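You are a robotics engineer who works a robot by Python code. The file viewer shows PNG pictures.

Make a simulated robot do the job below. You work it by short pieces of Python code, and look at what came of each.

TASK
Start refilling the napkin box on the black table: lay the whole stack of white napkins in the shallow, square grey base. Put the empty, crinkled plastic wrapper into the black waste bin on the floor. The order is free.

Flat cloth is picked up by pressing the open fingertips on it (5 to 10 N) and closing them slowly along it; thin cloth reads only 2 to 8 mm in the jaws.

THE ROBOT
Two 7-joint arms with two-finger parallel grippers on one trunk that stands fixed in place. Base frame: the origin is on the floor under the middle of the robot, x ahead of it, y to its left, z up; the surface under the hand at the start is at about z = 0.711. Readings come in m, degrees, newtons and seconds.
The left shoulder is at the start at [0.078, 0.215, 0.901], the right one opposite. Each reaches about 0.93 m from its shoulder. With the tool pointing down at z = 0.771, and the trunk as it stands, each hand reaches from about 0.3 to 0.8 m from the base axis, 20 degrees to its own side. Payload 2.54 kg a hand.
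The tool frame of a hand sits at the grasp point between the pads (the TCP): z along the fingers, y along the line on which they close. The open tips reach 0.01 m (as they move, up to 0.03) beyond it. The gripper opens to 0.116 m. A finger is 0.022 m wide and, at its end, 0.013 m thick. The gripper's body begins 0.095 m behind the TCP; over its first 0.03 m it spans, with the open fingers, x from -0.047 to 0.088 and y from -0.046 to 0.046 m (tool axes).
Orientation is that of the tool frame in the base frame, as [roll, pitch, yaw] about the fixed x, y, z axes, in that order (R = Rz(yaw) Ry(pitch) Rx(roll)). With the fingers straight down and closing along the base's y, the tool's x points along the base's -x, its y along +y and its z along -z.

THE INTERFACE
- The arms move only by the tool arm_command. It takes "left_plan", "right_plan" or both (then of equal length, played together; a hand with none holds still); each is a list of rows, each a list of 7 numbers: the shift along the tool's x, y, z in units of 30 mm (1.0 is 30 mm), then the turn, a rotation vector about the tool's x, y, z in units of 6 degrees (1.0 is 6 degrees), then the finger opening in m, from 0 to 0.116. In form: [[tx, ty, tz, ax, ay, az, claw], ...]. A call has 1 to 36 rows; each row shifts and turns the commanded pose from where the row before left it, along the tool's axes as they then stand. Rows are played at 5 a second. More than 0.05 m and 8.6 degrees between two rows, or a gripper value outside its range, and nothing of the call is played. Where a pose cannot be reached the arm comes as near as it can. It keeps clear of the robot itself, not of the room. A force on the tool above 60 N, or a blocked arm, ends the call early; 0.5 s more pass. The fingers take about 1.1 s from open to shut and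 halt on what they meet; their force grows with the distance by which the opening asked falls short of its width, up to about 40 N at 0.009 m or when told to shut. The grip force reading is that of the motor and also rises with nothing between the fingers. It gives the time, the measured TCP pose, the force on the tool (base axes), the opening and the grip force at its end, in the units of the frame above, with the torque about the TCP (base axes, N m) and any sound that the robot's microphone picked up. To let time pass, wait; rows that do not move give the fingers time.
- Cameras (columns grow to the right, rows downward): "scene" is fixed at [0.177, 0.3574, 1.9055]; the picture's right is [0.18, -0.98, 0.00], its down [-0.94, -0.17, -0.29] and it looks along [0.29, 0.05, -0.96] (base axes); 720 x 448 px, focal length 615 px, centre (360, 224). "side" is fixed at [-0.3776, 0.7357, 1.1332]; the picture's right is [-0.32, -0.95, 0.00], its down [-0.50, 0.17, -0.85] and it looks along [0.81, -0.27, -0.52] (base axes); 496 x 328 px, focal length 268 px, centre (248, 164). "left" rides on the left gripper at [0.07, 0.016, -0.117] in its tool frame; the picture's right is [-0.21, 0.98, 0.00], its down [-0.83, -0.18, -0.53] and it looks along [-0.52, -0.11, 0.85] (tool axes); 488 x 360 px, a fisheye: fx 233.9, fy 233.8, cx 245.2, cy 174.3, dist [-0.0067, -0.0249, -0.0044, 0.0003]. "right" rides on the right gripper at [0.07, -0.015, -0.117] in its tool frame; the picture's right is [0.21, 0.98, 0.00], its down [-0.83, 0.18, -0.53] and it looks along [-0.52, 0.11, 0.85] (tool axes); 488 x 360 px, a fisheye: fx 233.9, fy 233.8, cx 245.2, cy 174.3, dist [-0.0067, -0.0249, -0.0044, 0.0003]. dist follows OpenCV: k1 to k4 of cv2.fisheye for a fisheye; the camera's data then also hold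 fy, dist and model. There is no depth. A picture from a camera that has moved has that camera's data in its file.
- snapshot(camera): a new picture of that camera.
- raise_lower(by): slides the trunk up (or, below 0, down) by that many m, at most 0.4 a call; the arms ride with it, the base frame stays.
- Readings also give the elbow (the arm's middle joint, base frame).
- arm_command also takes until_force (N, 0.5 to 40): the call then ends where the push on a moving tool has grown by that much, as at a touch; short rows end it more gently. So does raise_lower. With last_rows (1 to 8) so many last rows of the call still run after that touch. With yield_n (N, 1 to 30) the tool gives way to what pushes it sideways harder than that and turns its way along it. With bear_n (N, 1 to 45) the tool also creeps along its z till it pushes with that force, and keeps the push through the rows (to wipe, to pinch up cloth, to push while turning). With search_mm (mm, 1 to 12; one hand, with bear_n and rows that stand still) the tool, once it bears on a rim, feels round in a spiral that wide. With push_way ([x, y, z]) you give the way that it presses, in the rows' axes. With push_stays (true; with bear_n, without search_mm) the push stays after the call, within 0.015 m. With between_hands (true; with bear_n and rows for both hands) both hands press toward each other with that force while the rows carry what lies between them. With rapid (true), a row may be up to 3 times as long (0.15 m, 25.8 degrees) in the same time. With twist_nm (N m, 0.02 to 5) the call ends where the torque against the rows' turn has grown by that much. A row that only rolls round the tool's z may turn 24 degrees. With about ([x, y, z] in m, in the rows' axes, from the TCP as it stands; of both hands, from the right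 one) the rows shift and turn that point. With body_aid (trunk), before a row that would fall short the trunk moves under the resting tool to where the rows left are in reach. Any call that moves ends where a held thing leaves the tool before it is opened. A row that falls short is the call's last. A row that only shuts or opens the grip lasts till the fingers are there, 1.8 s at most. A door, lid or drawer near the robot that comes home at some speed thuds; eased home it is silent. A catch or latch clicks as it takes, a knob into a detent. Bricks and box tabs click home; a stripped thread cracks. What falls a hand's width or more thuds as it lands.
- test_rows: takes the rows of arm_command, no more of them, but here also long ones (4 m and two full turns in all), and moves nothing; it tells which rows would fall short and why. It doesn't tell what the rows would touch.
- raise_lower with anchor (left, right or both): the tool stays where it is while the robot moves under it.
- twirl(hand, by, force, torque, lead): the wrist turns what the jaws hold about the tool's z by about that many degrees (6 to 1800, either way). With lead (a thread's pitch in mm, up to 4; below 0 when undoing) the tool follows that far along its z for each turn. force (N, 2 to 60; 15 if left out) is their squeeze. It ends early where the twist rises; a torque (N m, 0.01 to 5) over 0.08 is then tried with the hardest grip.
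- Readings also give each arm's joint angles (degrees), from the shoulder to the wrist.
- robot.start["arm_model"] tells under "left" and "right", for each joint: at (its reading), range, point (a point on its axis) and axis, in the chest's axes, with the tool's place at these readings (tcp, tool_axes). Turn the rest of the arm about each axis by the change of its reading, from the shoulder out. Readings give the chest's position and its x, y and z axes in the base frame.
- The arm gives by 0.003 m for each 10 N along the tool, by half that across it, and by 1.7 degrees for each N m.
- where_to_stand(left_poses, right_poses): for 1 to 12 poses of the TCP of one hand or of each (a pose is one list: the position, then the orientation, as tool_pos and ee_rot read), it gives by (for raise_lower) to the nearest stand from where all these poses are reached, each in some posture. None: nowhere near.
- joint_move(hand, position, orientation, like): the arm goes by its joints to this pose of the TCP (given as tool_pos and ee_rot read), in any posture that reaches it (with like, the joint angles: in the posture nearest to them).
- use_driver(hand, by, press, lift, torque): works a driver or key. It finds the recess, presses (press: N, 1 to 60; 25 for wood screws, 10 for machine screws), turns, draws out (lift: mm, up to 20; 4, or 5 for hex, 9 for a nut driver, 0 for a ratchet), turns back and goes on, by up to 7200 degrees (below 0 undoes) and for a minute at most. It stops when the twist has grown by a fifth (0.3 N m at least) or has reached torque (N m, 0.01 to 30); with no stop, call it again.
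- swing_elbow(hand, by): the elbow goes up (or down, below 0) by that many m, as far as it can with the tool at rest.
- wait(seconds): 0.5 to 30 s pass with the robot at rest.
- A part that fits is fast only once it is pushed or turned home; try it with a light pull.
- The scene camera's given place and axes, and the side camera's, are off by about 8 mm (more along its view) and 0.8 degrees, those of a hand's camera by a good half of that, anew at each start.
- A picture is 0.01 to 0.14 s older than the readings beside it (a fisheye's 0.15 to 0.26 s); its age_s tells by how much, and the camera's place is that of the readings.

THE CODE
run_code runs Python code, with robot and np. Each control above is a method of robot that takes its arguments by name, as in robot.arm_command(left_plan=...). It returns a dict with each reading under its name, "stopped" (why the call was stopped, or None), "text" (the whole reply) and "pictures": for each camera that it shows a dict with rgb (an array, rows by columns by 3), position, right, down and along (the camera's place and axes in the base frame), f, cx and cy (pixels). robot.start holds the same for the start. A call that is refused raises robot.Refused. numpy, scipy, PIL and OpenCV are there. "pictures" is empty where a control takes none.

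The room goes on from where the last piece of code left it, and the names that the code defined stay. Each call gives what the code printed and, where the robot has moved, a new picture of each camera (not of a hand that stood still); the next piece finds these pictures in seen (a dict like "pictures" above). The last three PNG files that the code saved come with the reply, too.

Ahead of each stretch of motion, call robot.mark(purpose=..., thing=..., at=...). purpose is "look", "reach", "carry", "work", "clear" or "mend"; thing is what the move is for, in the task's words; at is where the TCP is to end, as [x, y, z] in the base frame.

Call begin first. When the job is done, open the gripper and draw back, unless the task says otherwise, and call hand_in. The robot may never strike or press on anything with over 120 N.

Request:
begin()

```text
The code runs in /workdir/runs/start0.
time_s: 0.0
left_tool_pos: [0.4127, 0.4763, 0.9654]
left_ee_rot: [-179.9, 0.0, -179.8]
left_contact_force: [0.0, 0.3, 0.0]
left_moment: [0.01, 0.02, -0.01]
left_width: 0.1162
left_finger_force: 0.0
left_joint angles: [0.7, 120.9, 19.4, 89.1, 122.3, -107.8, 9.6]
left_elbow: [0.0971, 0.5111, 1.0879]
right_tool_pos: [0.4737, 0.0829, 0.9556]
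right_ee_rot: [179.8, 0.0, -179.9]
right_contact_force: [-0.8, 0.1, 0.1]
right_moment: [0.04, 0.0, 0.0]
right_width: 0.1163
right_finger_force: 0.1
right_joint angles: [123.1, 5.3, -85.5, 74.3, 120.6, -105.0, 74.5]
right_elbow: [0.3696, -0.228, 1.0938]
trunk travel left (down, up): [-0.137, 0.152]
chest position: [0.0481, -0.0001, 0.9005]
chest axes: [[1.0, 0.0004, 0.0], [-0.0004, 1.0, 0.0], [0.0, 0.0, 1.0]]
at 0 s; pictures: scene, right, left, side
```

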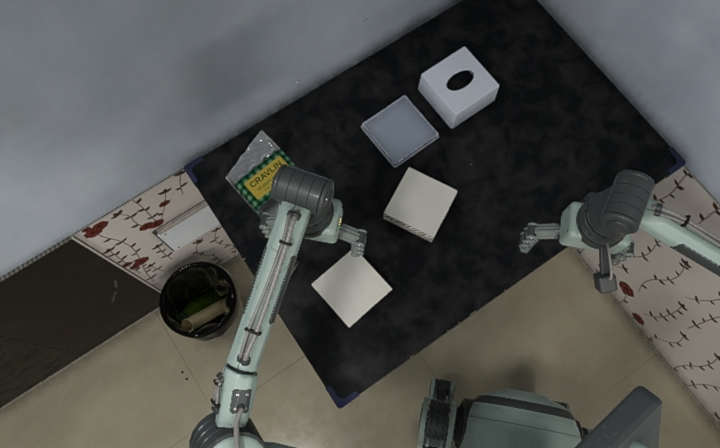

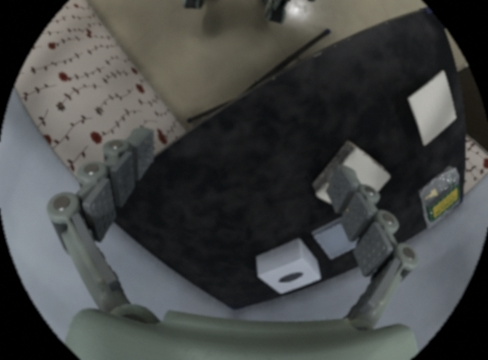

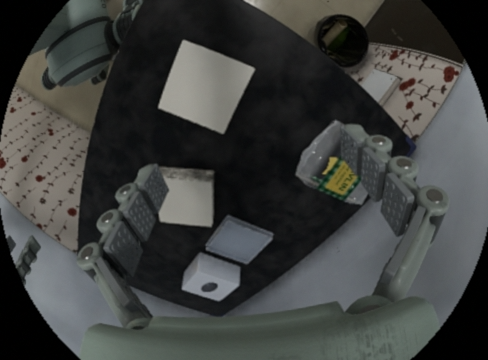

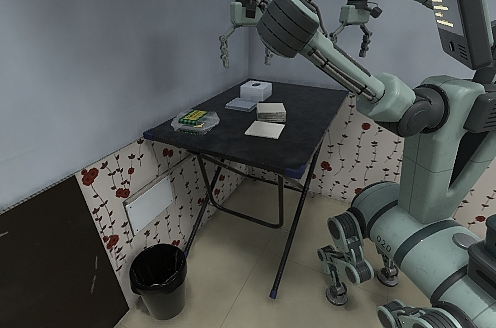

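```python
from PIL import Image
import cv2, json
P=robot.start['pictures']
for k,v in P.items():
    print(k,{a:b for a,b in v.items() if a!='rgb'})
    Image.fromarray(v['rgb']).save(f'start_{k}.png')
def crop(p,box,s,name):
    im=Image.fromarray(p['rgb']).crop(box)
    im=im.resize((im.width*s,im.height*s),Image.BICUBIC); im.save(name)
crop(P['scene'],(290,30,520,340),4,'a.png')
crop(P['side'],(140,60,340,180),6,'b.png')
crop(P['left'],(130,10,440,320),4,'c.png')
print(robot.start.keys()); print(robot.start['arm_model'])
```

```text
scene {'position': array([0.177 , 0.3574, 1.9055]), 'right': array([ 0.1806, -0.9836,  0.    ]), 'down': array([-0.9406, -0.1727, -0.2924]), 'along': array([ 0.2875,  0.0528, -0.9563]), 'f': 615.4, 'cx': 360.0, 'cy': 224.0, 'age_s': 0.059}
right {'position': array([0.4041, 0.0679, 1.0735]), 'right': array([-2.169e-01,  9.762e-01,  6.000e-04]), 'down': array([0.8259, 0.1832, 0.5333]), 'along': array([ 0.5204,  0.1161, -0.846 ]), 'f': 233.9, 'cx': 245.2, 'cy': 174.3, 'fy': 233.8, 'dist': array([-0.0067, -0.0249, -0.0044,  0.0003]), 'model': 'fisheye', 'age_s': 0.19}
left {'position': array([0.3429, 0.4929, 1.0809]), 'right': array([2.127e-01, 9.771e-01, 1.000e-04]), 'down': array([ 0.8262, -0.1799,  0.5339]), 'along': array([ 0.5217, -0.1135, -0.8455]), 'f': 233.9, 'cx': 245.2, 'cy': 174.3, 'fy': 233.8, 'dist': array([-0.0067, -0.0249, -0.0044,  0.0003]), 'model': 'fisheye', 'age_s': 0.158}
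side {'position': array([-0.3776,  0.7357,  1.1332]), 'right': array([-0.319 , -0.9478,  0.    ]), 'down': array([-0.4968,  0.1672, -0.8516]), 'along': array([ 0.8071, -0.2716, -0.5242]), 'f': 267.5, 'cx': 248.0, 'cy': 164.0, 'age_s': 0.084}
dict_keys(['stopped', 'text', 'time_s', 'left_tool_pos', 'left_ee_rot', 'left_contact_force', 'left_moment', 'left_width', 'left_finger_force', 'left_joint angles', 'left_elbow', 'right_tool_pos', 'right_ee_rot', 'right_contact_force', 'right_moment', 'right_width', 'right_finger_force', 'right_joint angles', 'right_elbow', 'trunk travel left (down, up)', 'chest position', 'chest axes', 'pictures', 'arm_model'])
{'left': {'at': [0.7, 120.94, 19.44, 89.07, 122.32, -107.76, 9.58], 'range': [[-66.0, 170.0], [-23.0, 147.0], [-147.0, 147.0], [2.0, 144.0], [-164.0, 164.0], [-115.0, 115.0], [-172.0, 172.0]], 'point': [[0.03, 0.1506, 0.0], [0.03, 0.215, 0.0], [0.0293, 0.3051, 0.054], [0.0466, 0.5118, 0.1859], [0.1483, 0.5119, 0.2293], [0.3655, 0.4756, 0.2999], [0.3655, 0.4756, 0.2449]], 'axis': [[0.0, -1.0, 0.0], [0.9999, 0.0, 0.0123], [0.0063, -0.8577, -0.5141], [0.3428, 0.4848, -0.8046], [-0.9392, 0.1571, -0.3054], [-0.165, -0.9863, -0.0001], [-0.0004, 0.0, 1.0]], 'slides': [False, False, False, False, False, False, False], 'tcp': [0.3656, 0.4756, 0.0649], 'tool_axes': [[-1.0, -0.0014, -0.0004], [-0.0014, 1.0, 0.0], [0.0004, 0.0, -1.0]]}, 'right': {'at': [123.09, 5.28, -85.45, 74.34, 120.63, -104.95, 74.5], 'range': [[-66.0, 170.0], [-23.0, 147.0], [-147.0, 147.0], [2.0, 144.0], [-164.0, 164.0], [-115.0, 115.0], [-172.0, 172.0]], 'point': [[0.03, -0.1506, 0.0], [0.03, -0.215, 0.0], [0.1176, -0.2247, 0.0571], [0.3227, -0.2273, 0.1926], [0.3666, -0.1332, 0.2306], [0.4261, 0.082, 0.2905], [0.4261, 0.0821, 0.2355]], 'axis': [[0.0, -1.0, 0.0],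 [0.546, 0.0, -0.8378], [0.8342, -0.092, 0.5437], [-0.5504, -0.079, 0.8312], [0.2575, 0.9309, 0.259], [0.9638, -0.2665, -0.0001], [0.0001, 0.001, -1.0]], 'slides': [False, False, False, False, False, False, False], 'tcp': [0.4261, 0.0823, 0.0555], 'tool_axes': [[-1.0, -0.0007, -0.0001], [-0.0007, 1.0, 0.001], [0.0001, 0.001, -1.0]]}}
at 0 s; pictures: a.png, b.png, c.png
```

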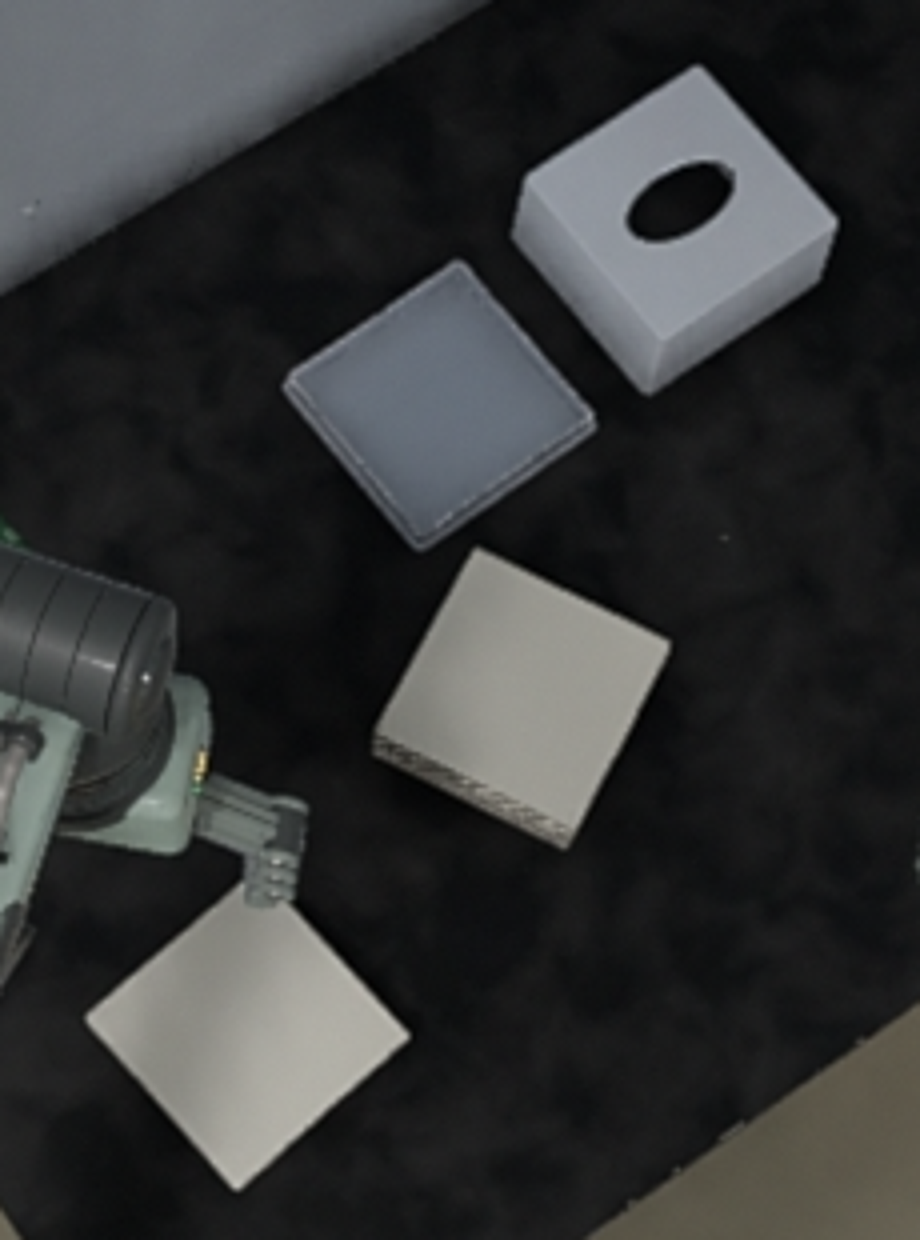

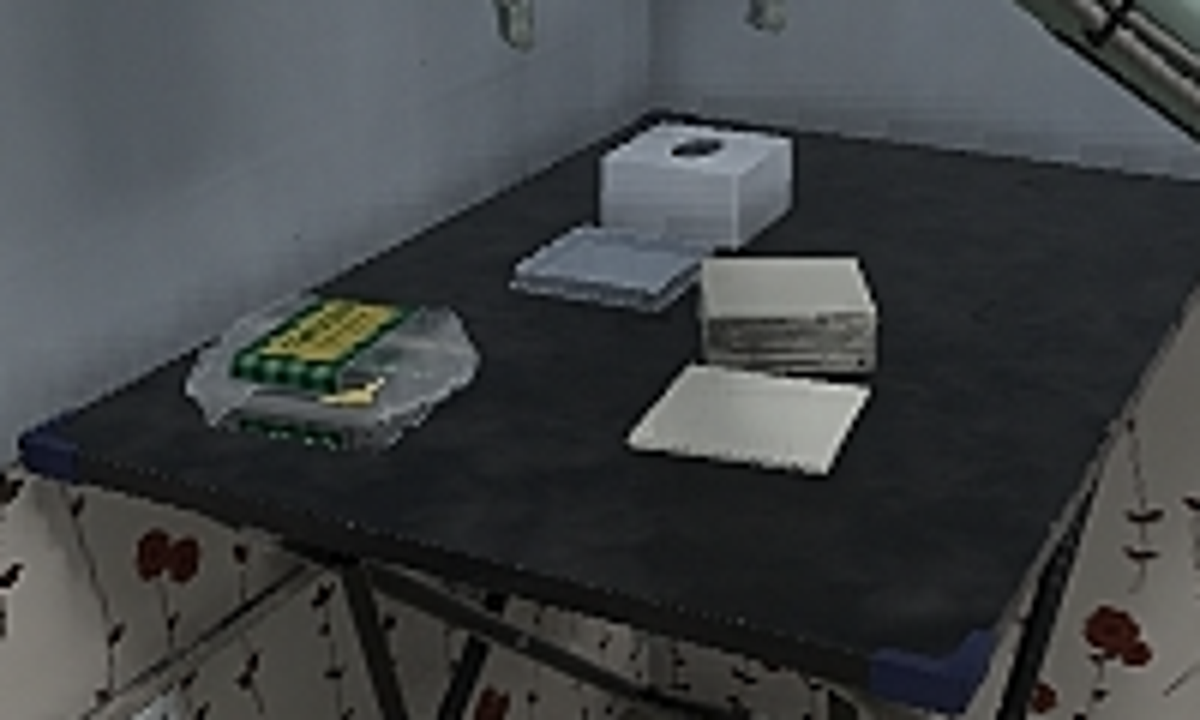

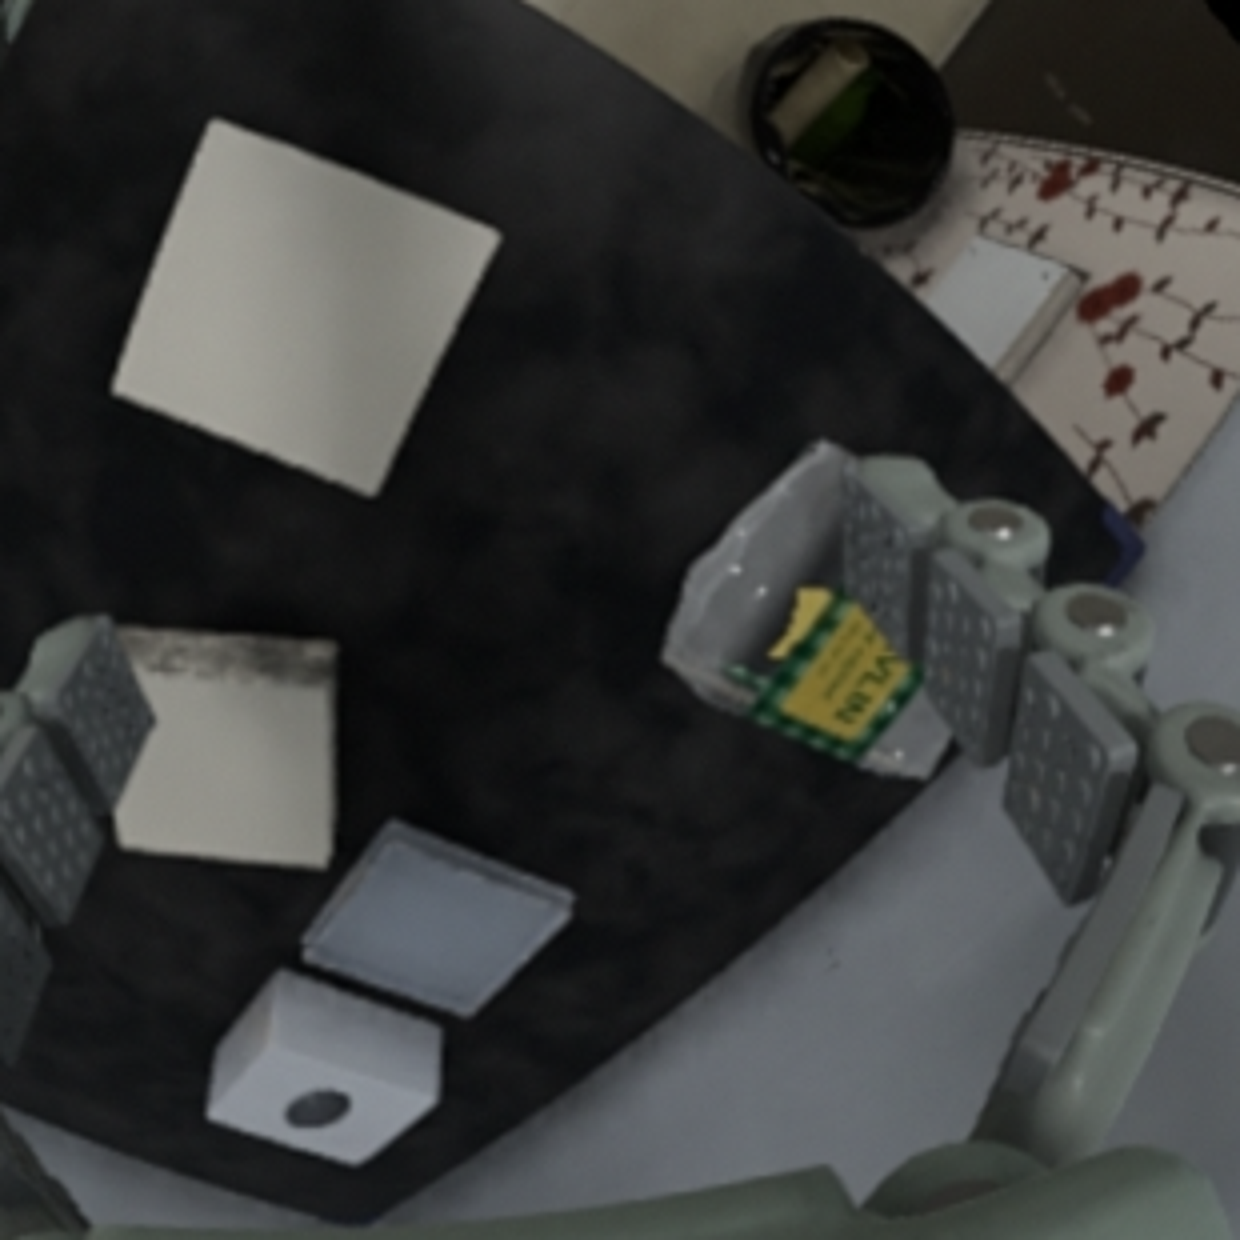

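```python
def ray(p,u,v):
    if p.get('model')=='fisheye':
        K=np.array([[p['f'],0,p['cx']],[0,p['fy'],p['cy']],[0,0,1]])
        xy=cv2.fisheye.undistortPoints(np.array([[[u,v]]],float),K,np.array(p['dist'],float))[0,0]
    else: xy=[(u-p['cx'])/p['f'],(v-p['cy'])/p['f']]
    d=np.array(p['along'])+xy[0]*np.array(p['right'])+xy[1]*np.array(p['down'])
    return np.array(p['position']),d/np.linalg.norm(d)
def onz(p,u,v,z):
    o,d=ray(p,u,v); return o+d*(z-o[2])/d[2]
def proj(p,X):
    X=np.atleast_2d(X)-p['position']
    c=np.stack([X@p['right'],X@p['down'],X@p['along']],1)
    if p.get('model')=='fisheye':
        r=np.hypot(c[:,0],c[:,1]); th=np.arctan2(r,c[:,2]); k=p['dist']
        td=th*(1+k[0]*th**2+k[1]*th**4+k[2]*th**6+k[3]*th**8)
        return np.stack([p['cx']+p['f']*td*c[:,0]/r,p['cy']+p['fy']*td*c[:,1]/r],1)
    return np.stack([p['cx']+p['f']*c[:,0]/c[:,2],p['cy']+p['f']*c[:,1]/c[:,2]],1)
def tri(obs):
    A=np.zeros((3,3));b=np.zeros(3);R=[]
    for p,u,v in obs:
        o,d=ray(p,u,v);M=np.eye(3)-np.outer(d,d);A+=M;b+=M@o;R.append((o,M))
    X=np.linalg.solve(A,b)
    return X,[round(np.linalg.norm(M@(X-o))*1000,1) for o,M in R]
np.set_printoptions(precision=4,suppress=True)
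S=lambda u,v:(P['scene'],290+u/4-.5,30+v/4-.5)
D=lambda u,v:(P['side'],140+u/6-.5,60+v/6-.5)
L=lambda u,v:(P['left'],130+u/4-.5,10+v/4-.5)
print('stack top')
print(tri([S(478,547),D(703,258),L(329,868)]))
print(tri([S(672,644),D(858,258),L(118,845)]))
print(tri([S(573,830),D(877,312)]))
print(tri([S(374,732),D(703,318),L(336,686)]))
print('stack bottom')
print(tri([S(374,752),D(704,366),L(338,642)]))
print(tri([S(567,851),D(876,372)]))
print('base')
print(tri([S(459,259),D(585,226),L(468,1019)]))
print(tri([S(284,383),D(516,266),L(576,902)]))
print(tri([S(597,418),L(302,945)]))
print(tri([S(420,545),D(655,293),L(393,820)]))
print('flat')
print(tri([S(85,1019),D(627,441),L(503,235)]))
print(tri([S(238,1192),D(828,474),L(213,117)]))
print(tri([S(411,1036),D(872,386),L(111,390)]))
for n,pts,z in [('stack',[(478,547),(672,644),(573,830),(374,732)],.76),('base',[(459,259),(597,418),(420,545),(284,383)],.725),('cover',[(698,64),(840,219),(660,340),(524,180)],.78)]:
    Q=np.array([onz(*S(*q),z) for q in pts]);print(n,Q,Q.mean(0))
    for i in range(4):
        e=Q[(i+1)%4]-Q[i];print(np.linalg.norm(e),np.degrees(np.arctan2(e[1],e[0])))
crop(P['scene'],(140,110,340,350),5,'a.png')
crop(P['right'],(230,60,488,310),4,'b.png')
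crop(P['side'],(60,140,340,328),4,'c.png')
```

```text
stack top
(array([0.6575, 0.3502, 0.7551]), [np.float64(5.0), np.float64(5.1), np.float64(9.0)])
(array([0.624 , 0.2455, 0.7545]), [np.float64(3.6), np.float64(5.2), np.float64(8.1)])
(array([0.5211, 0.2777, 0.7599]), [np.float64(0.2), np.float64(0.2)])
(array([0.5524, 0.3866, 0.7539]), [np.float64(6.3), np.float64(3.6), np.float64(7.9)])
stack bottom
(array([0.5514, 0.3851, 0.7209]), [np.float64(6.5), np.float64(3.6), np.float64(8.2)])
(array([0.5221, 0.2754, 0.7175]), [np.float64(0.6), np.float64(0.6)])
base
(array([0.8303, 0.3856, 0.7304]), [np.float64(4.3), np.float64(4.4), np.float64(7.5)])
(array([0.736 , 0.4659, 0.7351]), [np.float64(7.8), np.float64(6.1), np.float64(12.1)])
(array([0.7717, 0.294 , 0.6934]), [np.float64(0.1), np.float64(0.1)])
(array([0.6608, 0.382 , 0.7297]), [np.float64(8.7), np.float64(7.0), np.float64(13.0)])
flat
(array([0.3834, 0.4942, 0.7608]), [np.float64(5.3), np.float64(0.8), np.float64(5.7)])
(array([0.3169, 0.4072, 0.7574]), [np.float64(4.8), np.float64(3.6), np.float64(6.6)])
(array([0.4028, 0.3411, 0.7615]), [np.float64(5.1), np.float64(4.1), np.float64(8.1)])
stack [[0.6581 0.3459 0.76  ]
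 [0.6244 0.2433 0.76  ]
 [0.5209 0.2775 0.76  ]
 [0.5527 0.3806 0.76  ]] [0.589  0.3118 0.76  ]
0.107971442960761 -108.19071784386874
0.10899671539950019 161.7311016604984
0.10787370857953352 72.89136297664533
0.11103378653444329 -18.20710406382494
base [[0.8352 0.3818 0.725 ]
 [0.7561 0.2956 0.725 ]
 [0.6685 0.3752 0.725 ]
 [0.7463 0.4609 0.725 ]] [0.7515 0.3784 0.725 ]
0.1169292565387733 -132.52491956691864
0.11835874509432974 137.74678114203468
0.11573178038634775 47.7559377326947
0.11893774045482312 -41.67698256590044
cover [[0.9401 0.2756 0.78  ]
 [0.8625 0.1918 0.78  ]
 [0.7777 0.2734 0.78  ]
 [0.8556 0.3549 0.78  ]] [0.859  0.2739 0.78  ]
0.11417268743159369 -132.76216420822556
0.11773234419592091 136.1333792341309
0.11280893132443137 46.299735921066556
0.11586696258836068 -43.202487462430845
at 0 s; pictures: a.png, b.png, c.png
```

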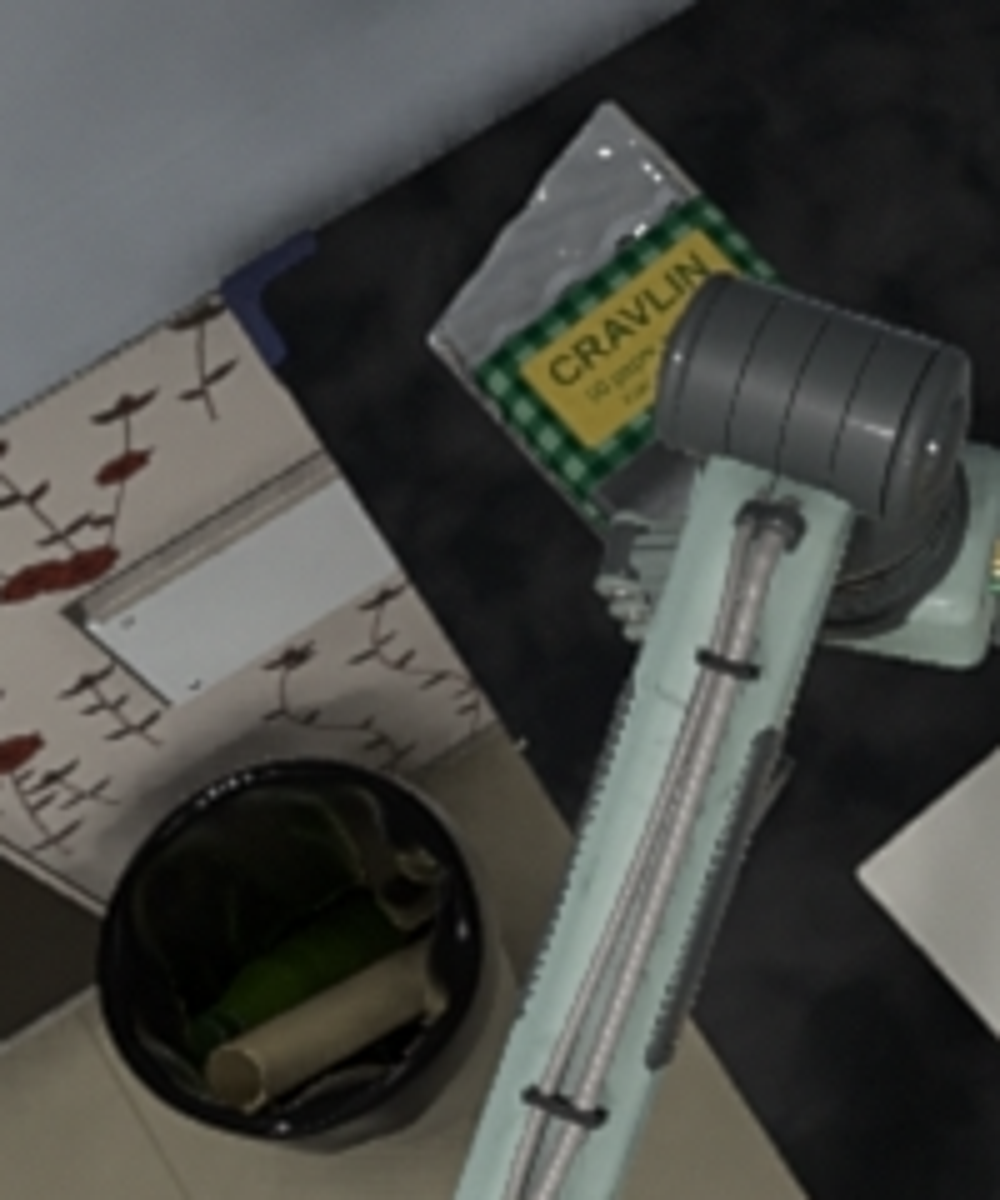

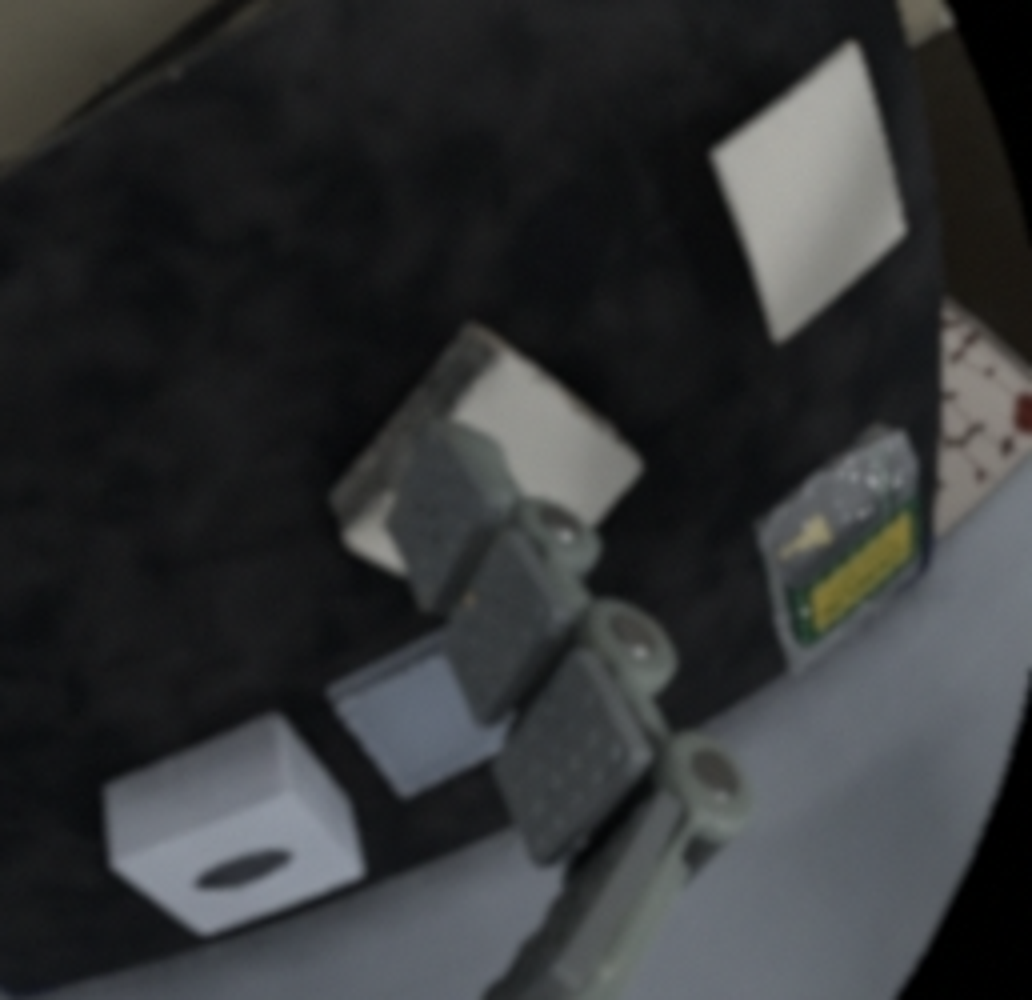

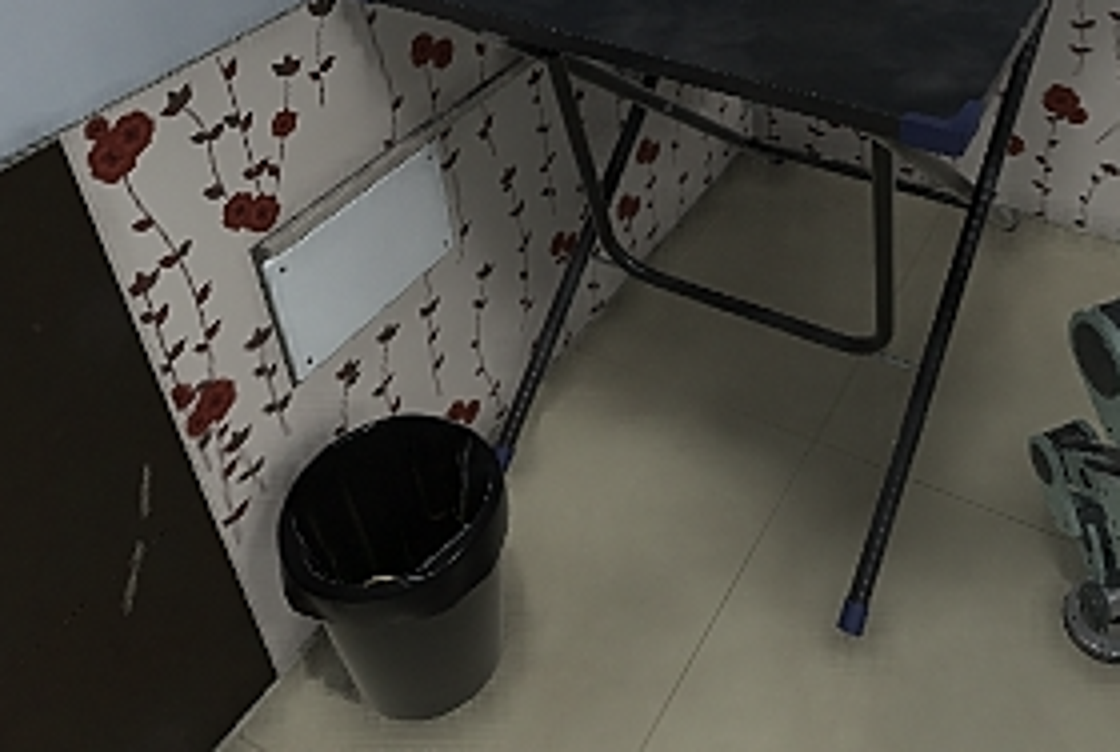

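```python
def avg(cam,n=6):
    ps=[robot.snapshot(camera=cam)['pictures'][cam] for i in range(n)]
    p=dict(ps[-1]); p['rgbf']=np.mean([q['rgb'].astype(float) for q in ps],0); p['rgb']=p['rgbf'].round().astype(np.uint8); return p
A={c:avg(c) for c in ['scene','side','left','right']}
def cropg(p,box,s,name,g=.5):
    a=p.get('rgbf',p['rgb']).astype(np.float32)[box[1]:box[3],box[0]:box[2]]
    a=cv2.resize(a,None,fx=s,fy=s,interpolation=cv2.INTER_CUBIC).clip(0,255)
    Image.fromarray((255*(a/255)**g).astype(np.uint8)).save(name)
cropg(A['side'],(140,60,340,190),6,'a.png')
cropg(A['scene'],(180,100,520,420),3,'b.png')
cropg(A['right'],(230,0,488,310),4,'c.png')
print(robot.snapshot(camera='side')['text'])
```

```text
taken
at 0 s; pictures: a.png, b.png, c.png
```

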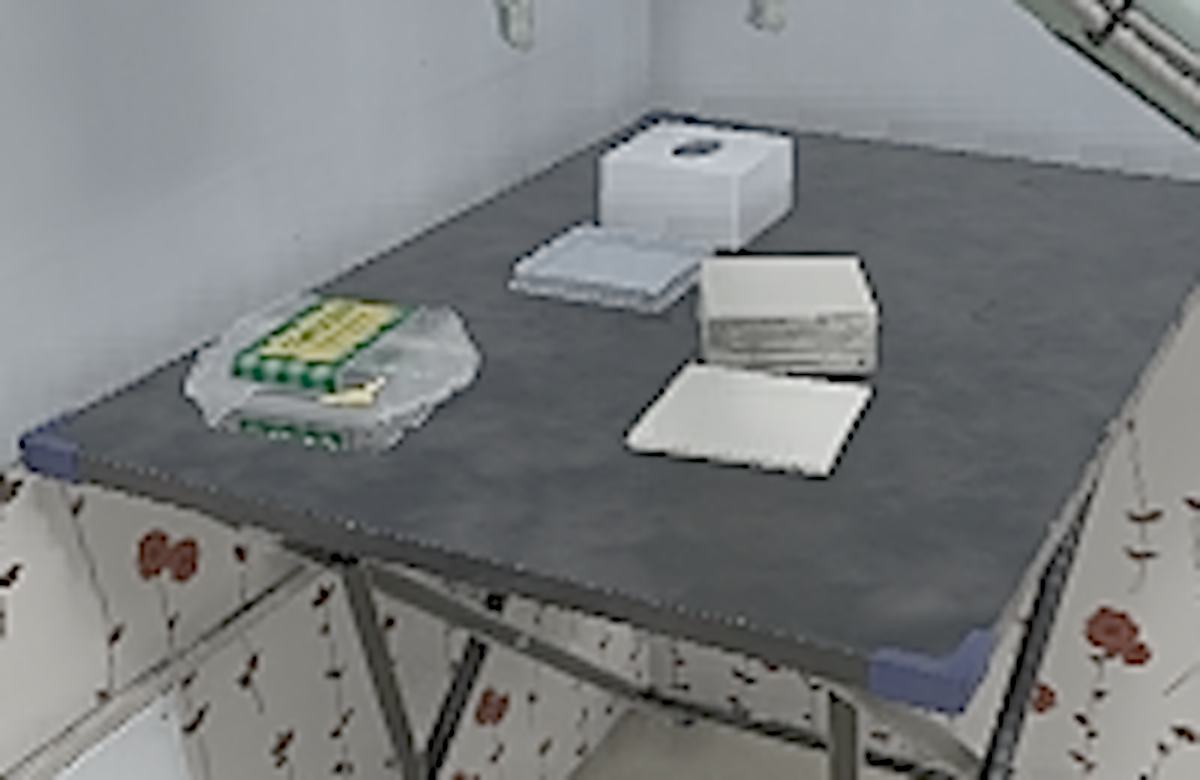

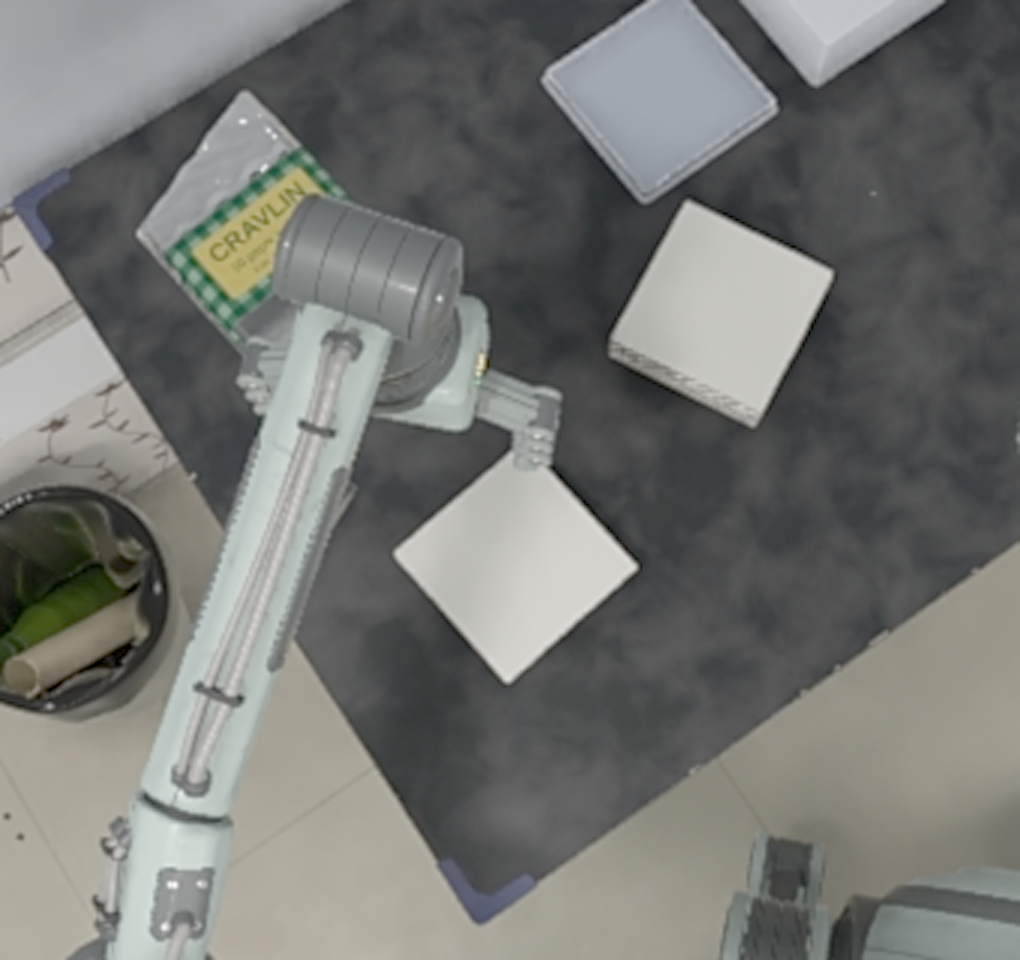

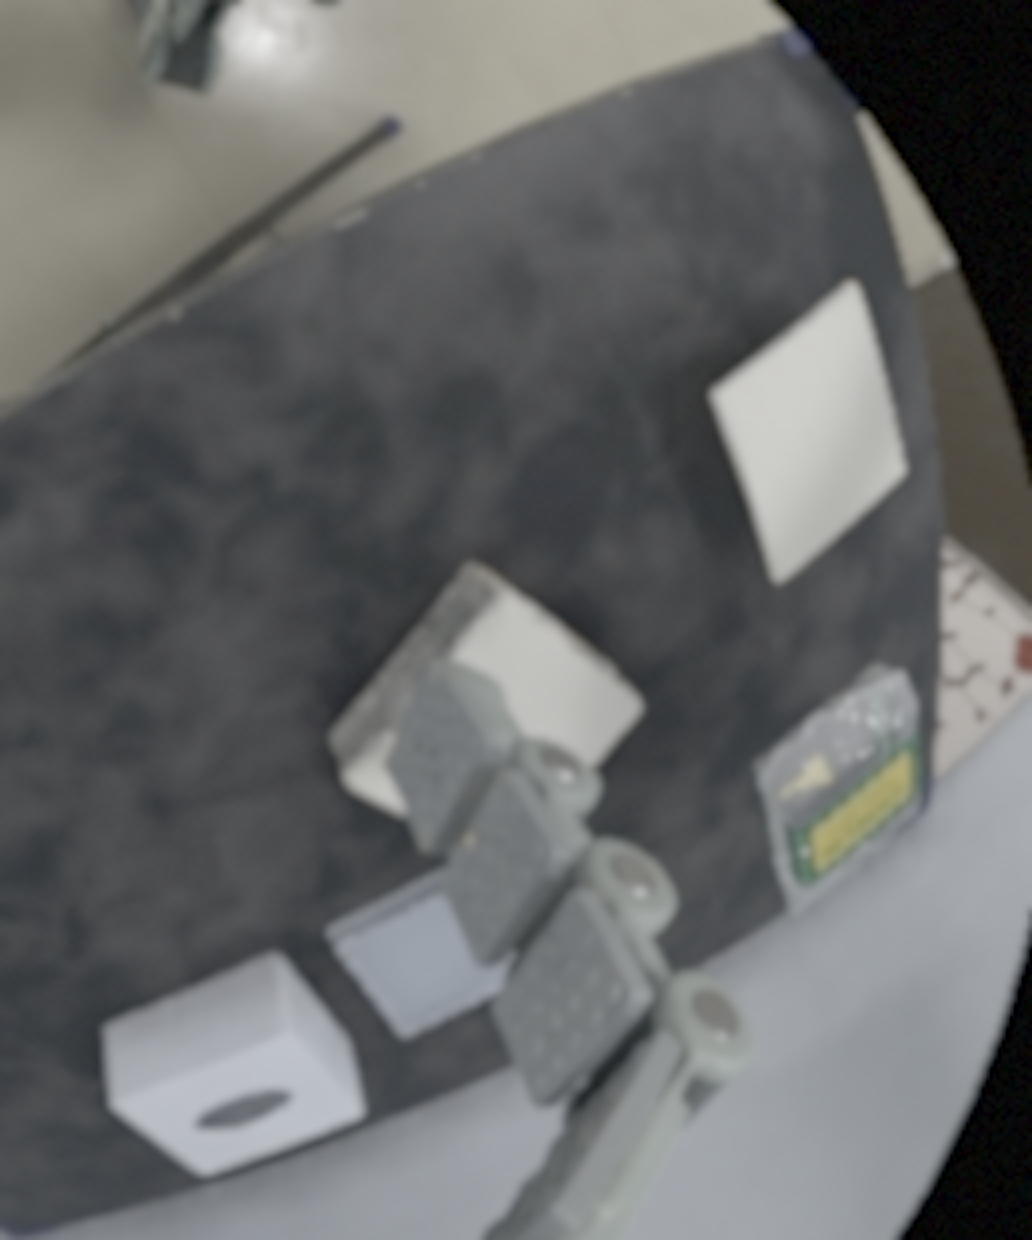

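```python
r=robot.wait(seconds=0.5)
B={c:avg(c,3) for c in ['scene','side','left','right']}
for c in B: print(c,np.abs(B[c]['rgbf']-A[c]['rgbf']).max())
Rr=lambda u,v:(P['right'],230+u/4-.5,v/4-.5)
S3=lambda u,v:(P['scene'],180+u/3-.5,100+v/3-.5)
print(tri([S3(480,922),D(965,675)]))
print(tri([S3(12,203),D(20,440),L(1146,548)]))
print(tri([Rr(708,396),L(111,390)]),tri([Rr(857,277),L(213,117)]),tri([Rr(909,467),L(503,235)]),tri([Rr(778,586),L(375,498)]))
cropg(B['side'],(140,60,340,190),6,'a.png')
cropg(B['left'],(130,10,440,320),4,'c.png')
```

```text
scene 118.83333333333333
side 109.0
left 53.000000000000014
right 39.83333333333333
(array([0.178 , 0.3944, 0.7158]), [np.float64(2.4), np.float64(2.4)])
(array([0.5838, 0.8113, 0.7177]), [np.float64(7.7), np.float64(4.5), np.float64(7.1)])
(array([0.4005, 0.3429, 0.7482]), [np.float64(0.5), np.float64(0.5)]) (array([0.31  , 0.4113, 0.7519]), [np.float64(3.7), np.float64(3.7)]) (array([0.3768, 0.4982, 0.7549]), [np.float64(3.7), np.float64(3.7)]) (array([0.4664, 0.4316, 0.7528]), [np.float64(1.2), np.float64(1.2)])
at 1 s; pictures: scene, side, a.png, c.png
```

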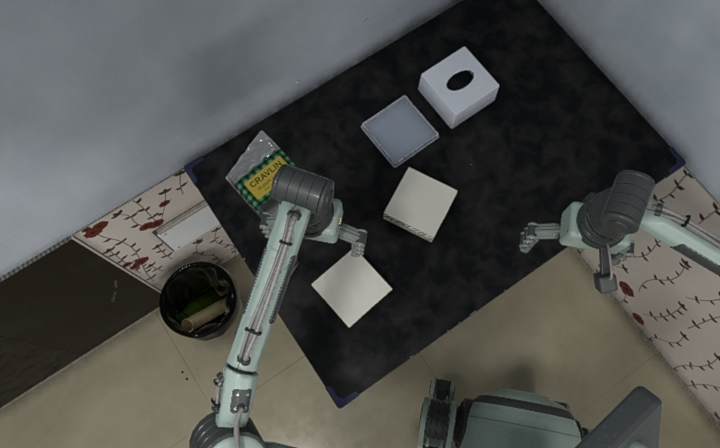

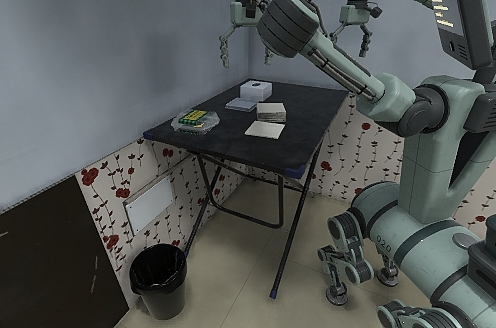

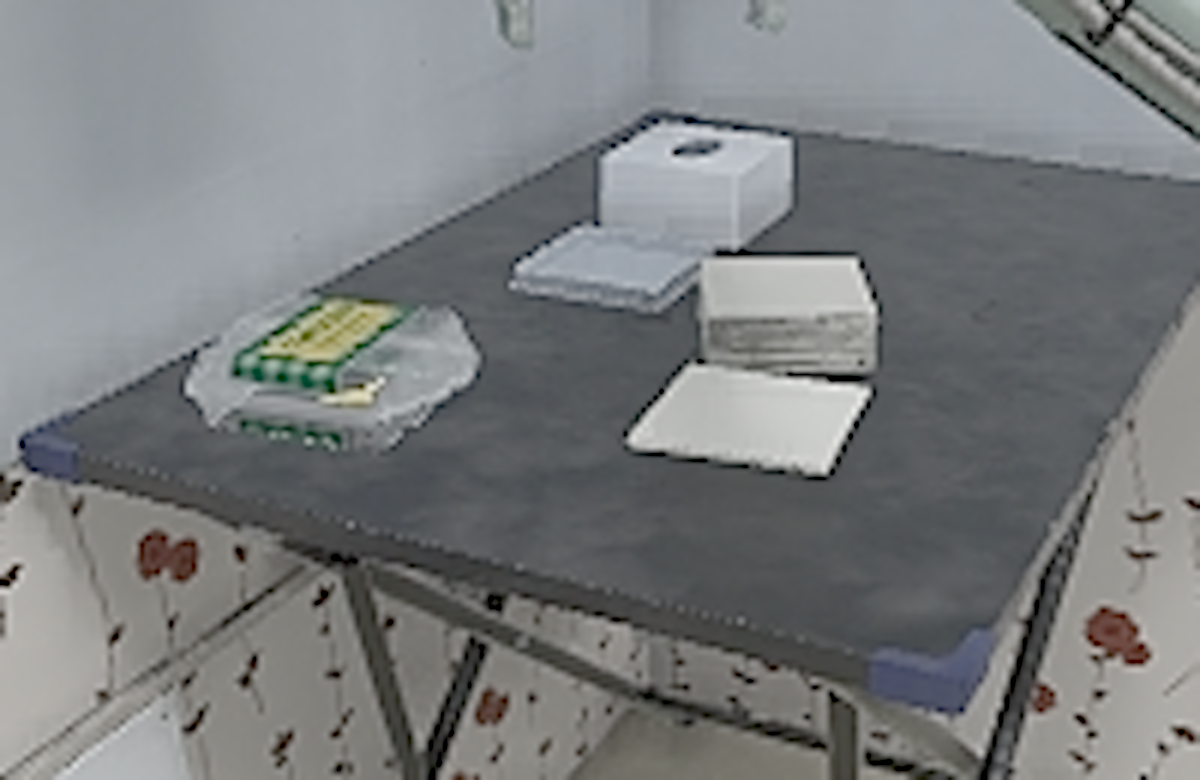

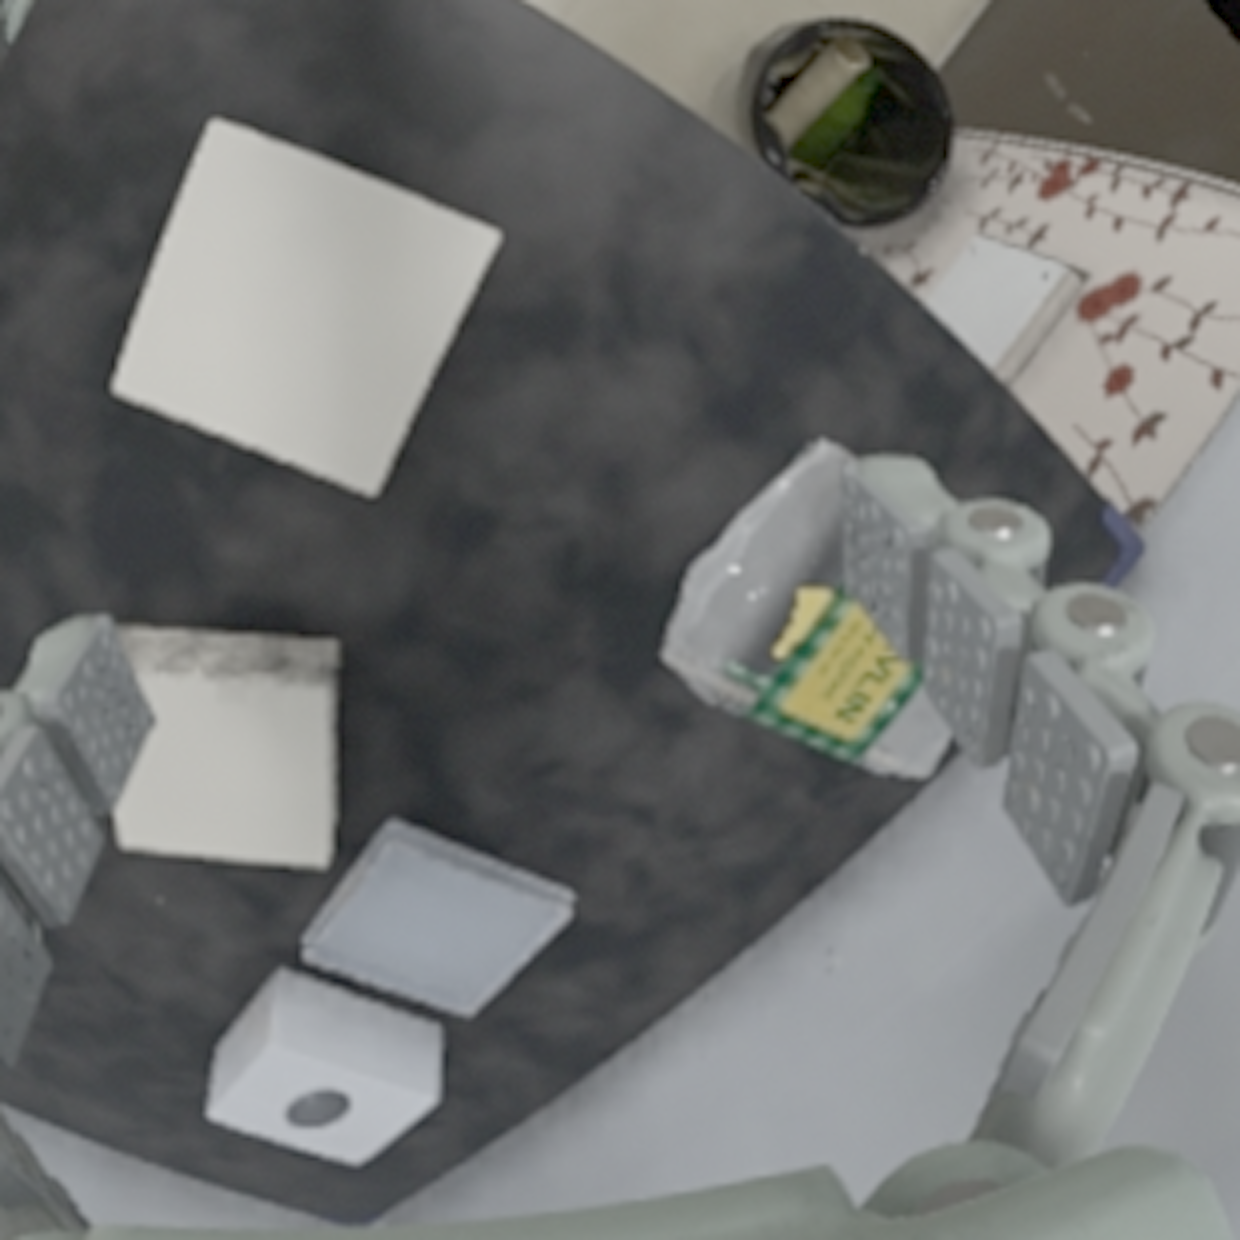

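```python
cropg(B['side'],(205,0,385,80),7,'a.png',.7)
cropg(B['left'],(0,0,488,360),3,'b.png',.6)
cropg(B['scene'],(350,35,510,250),6,'c.png',.8)
```

```text
at 1 s; pictures: a.png, b.png, c.png
```

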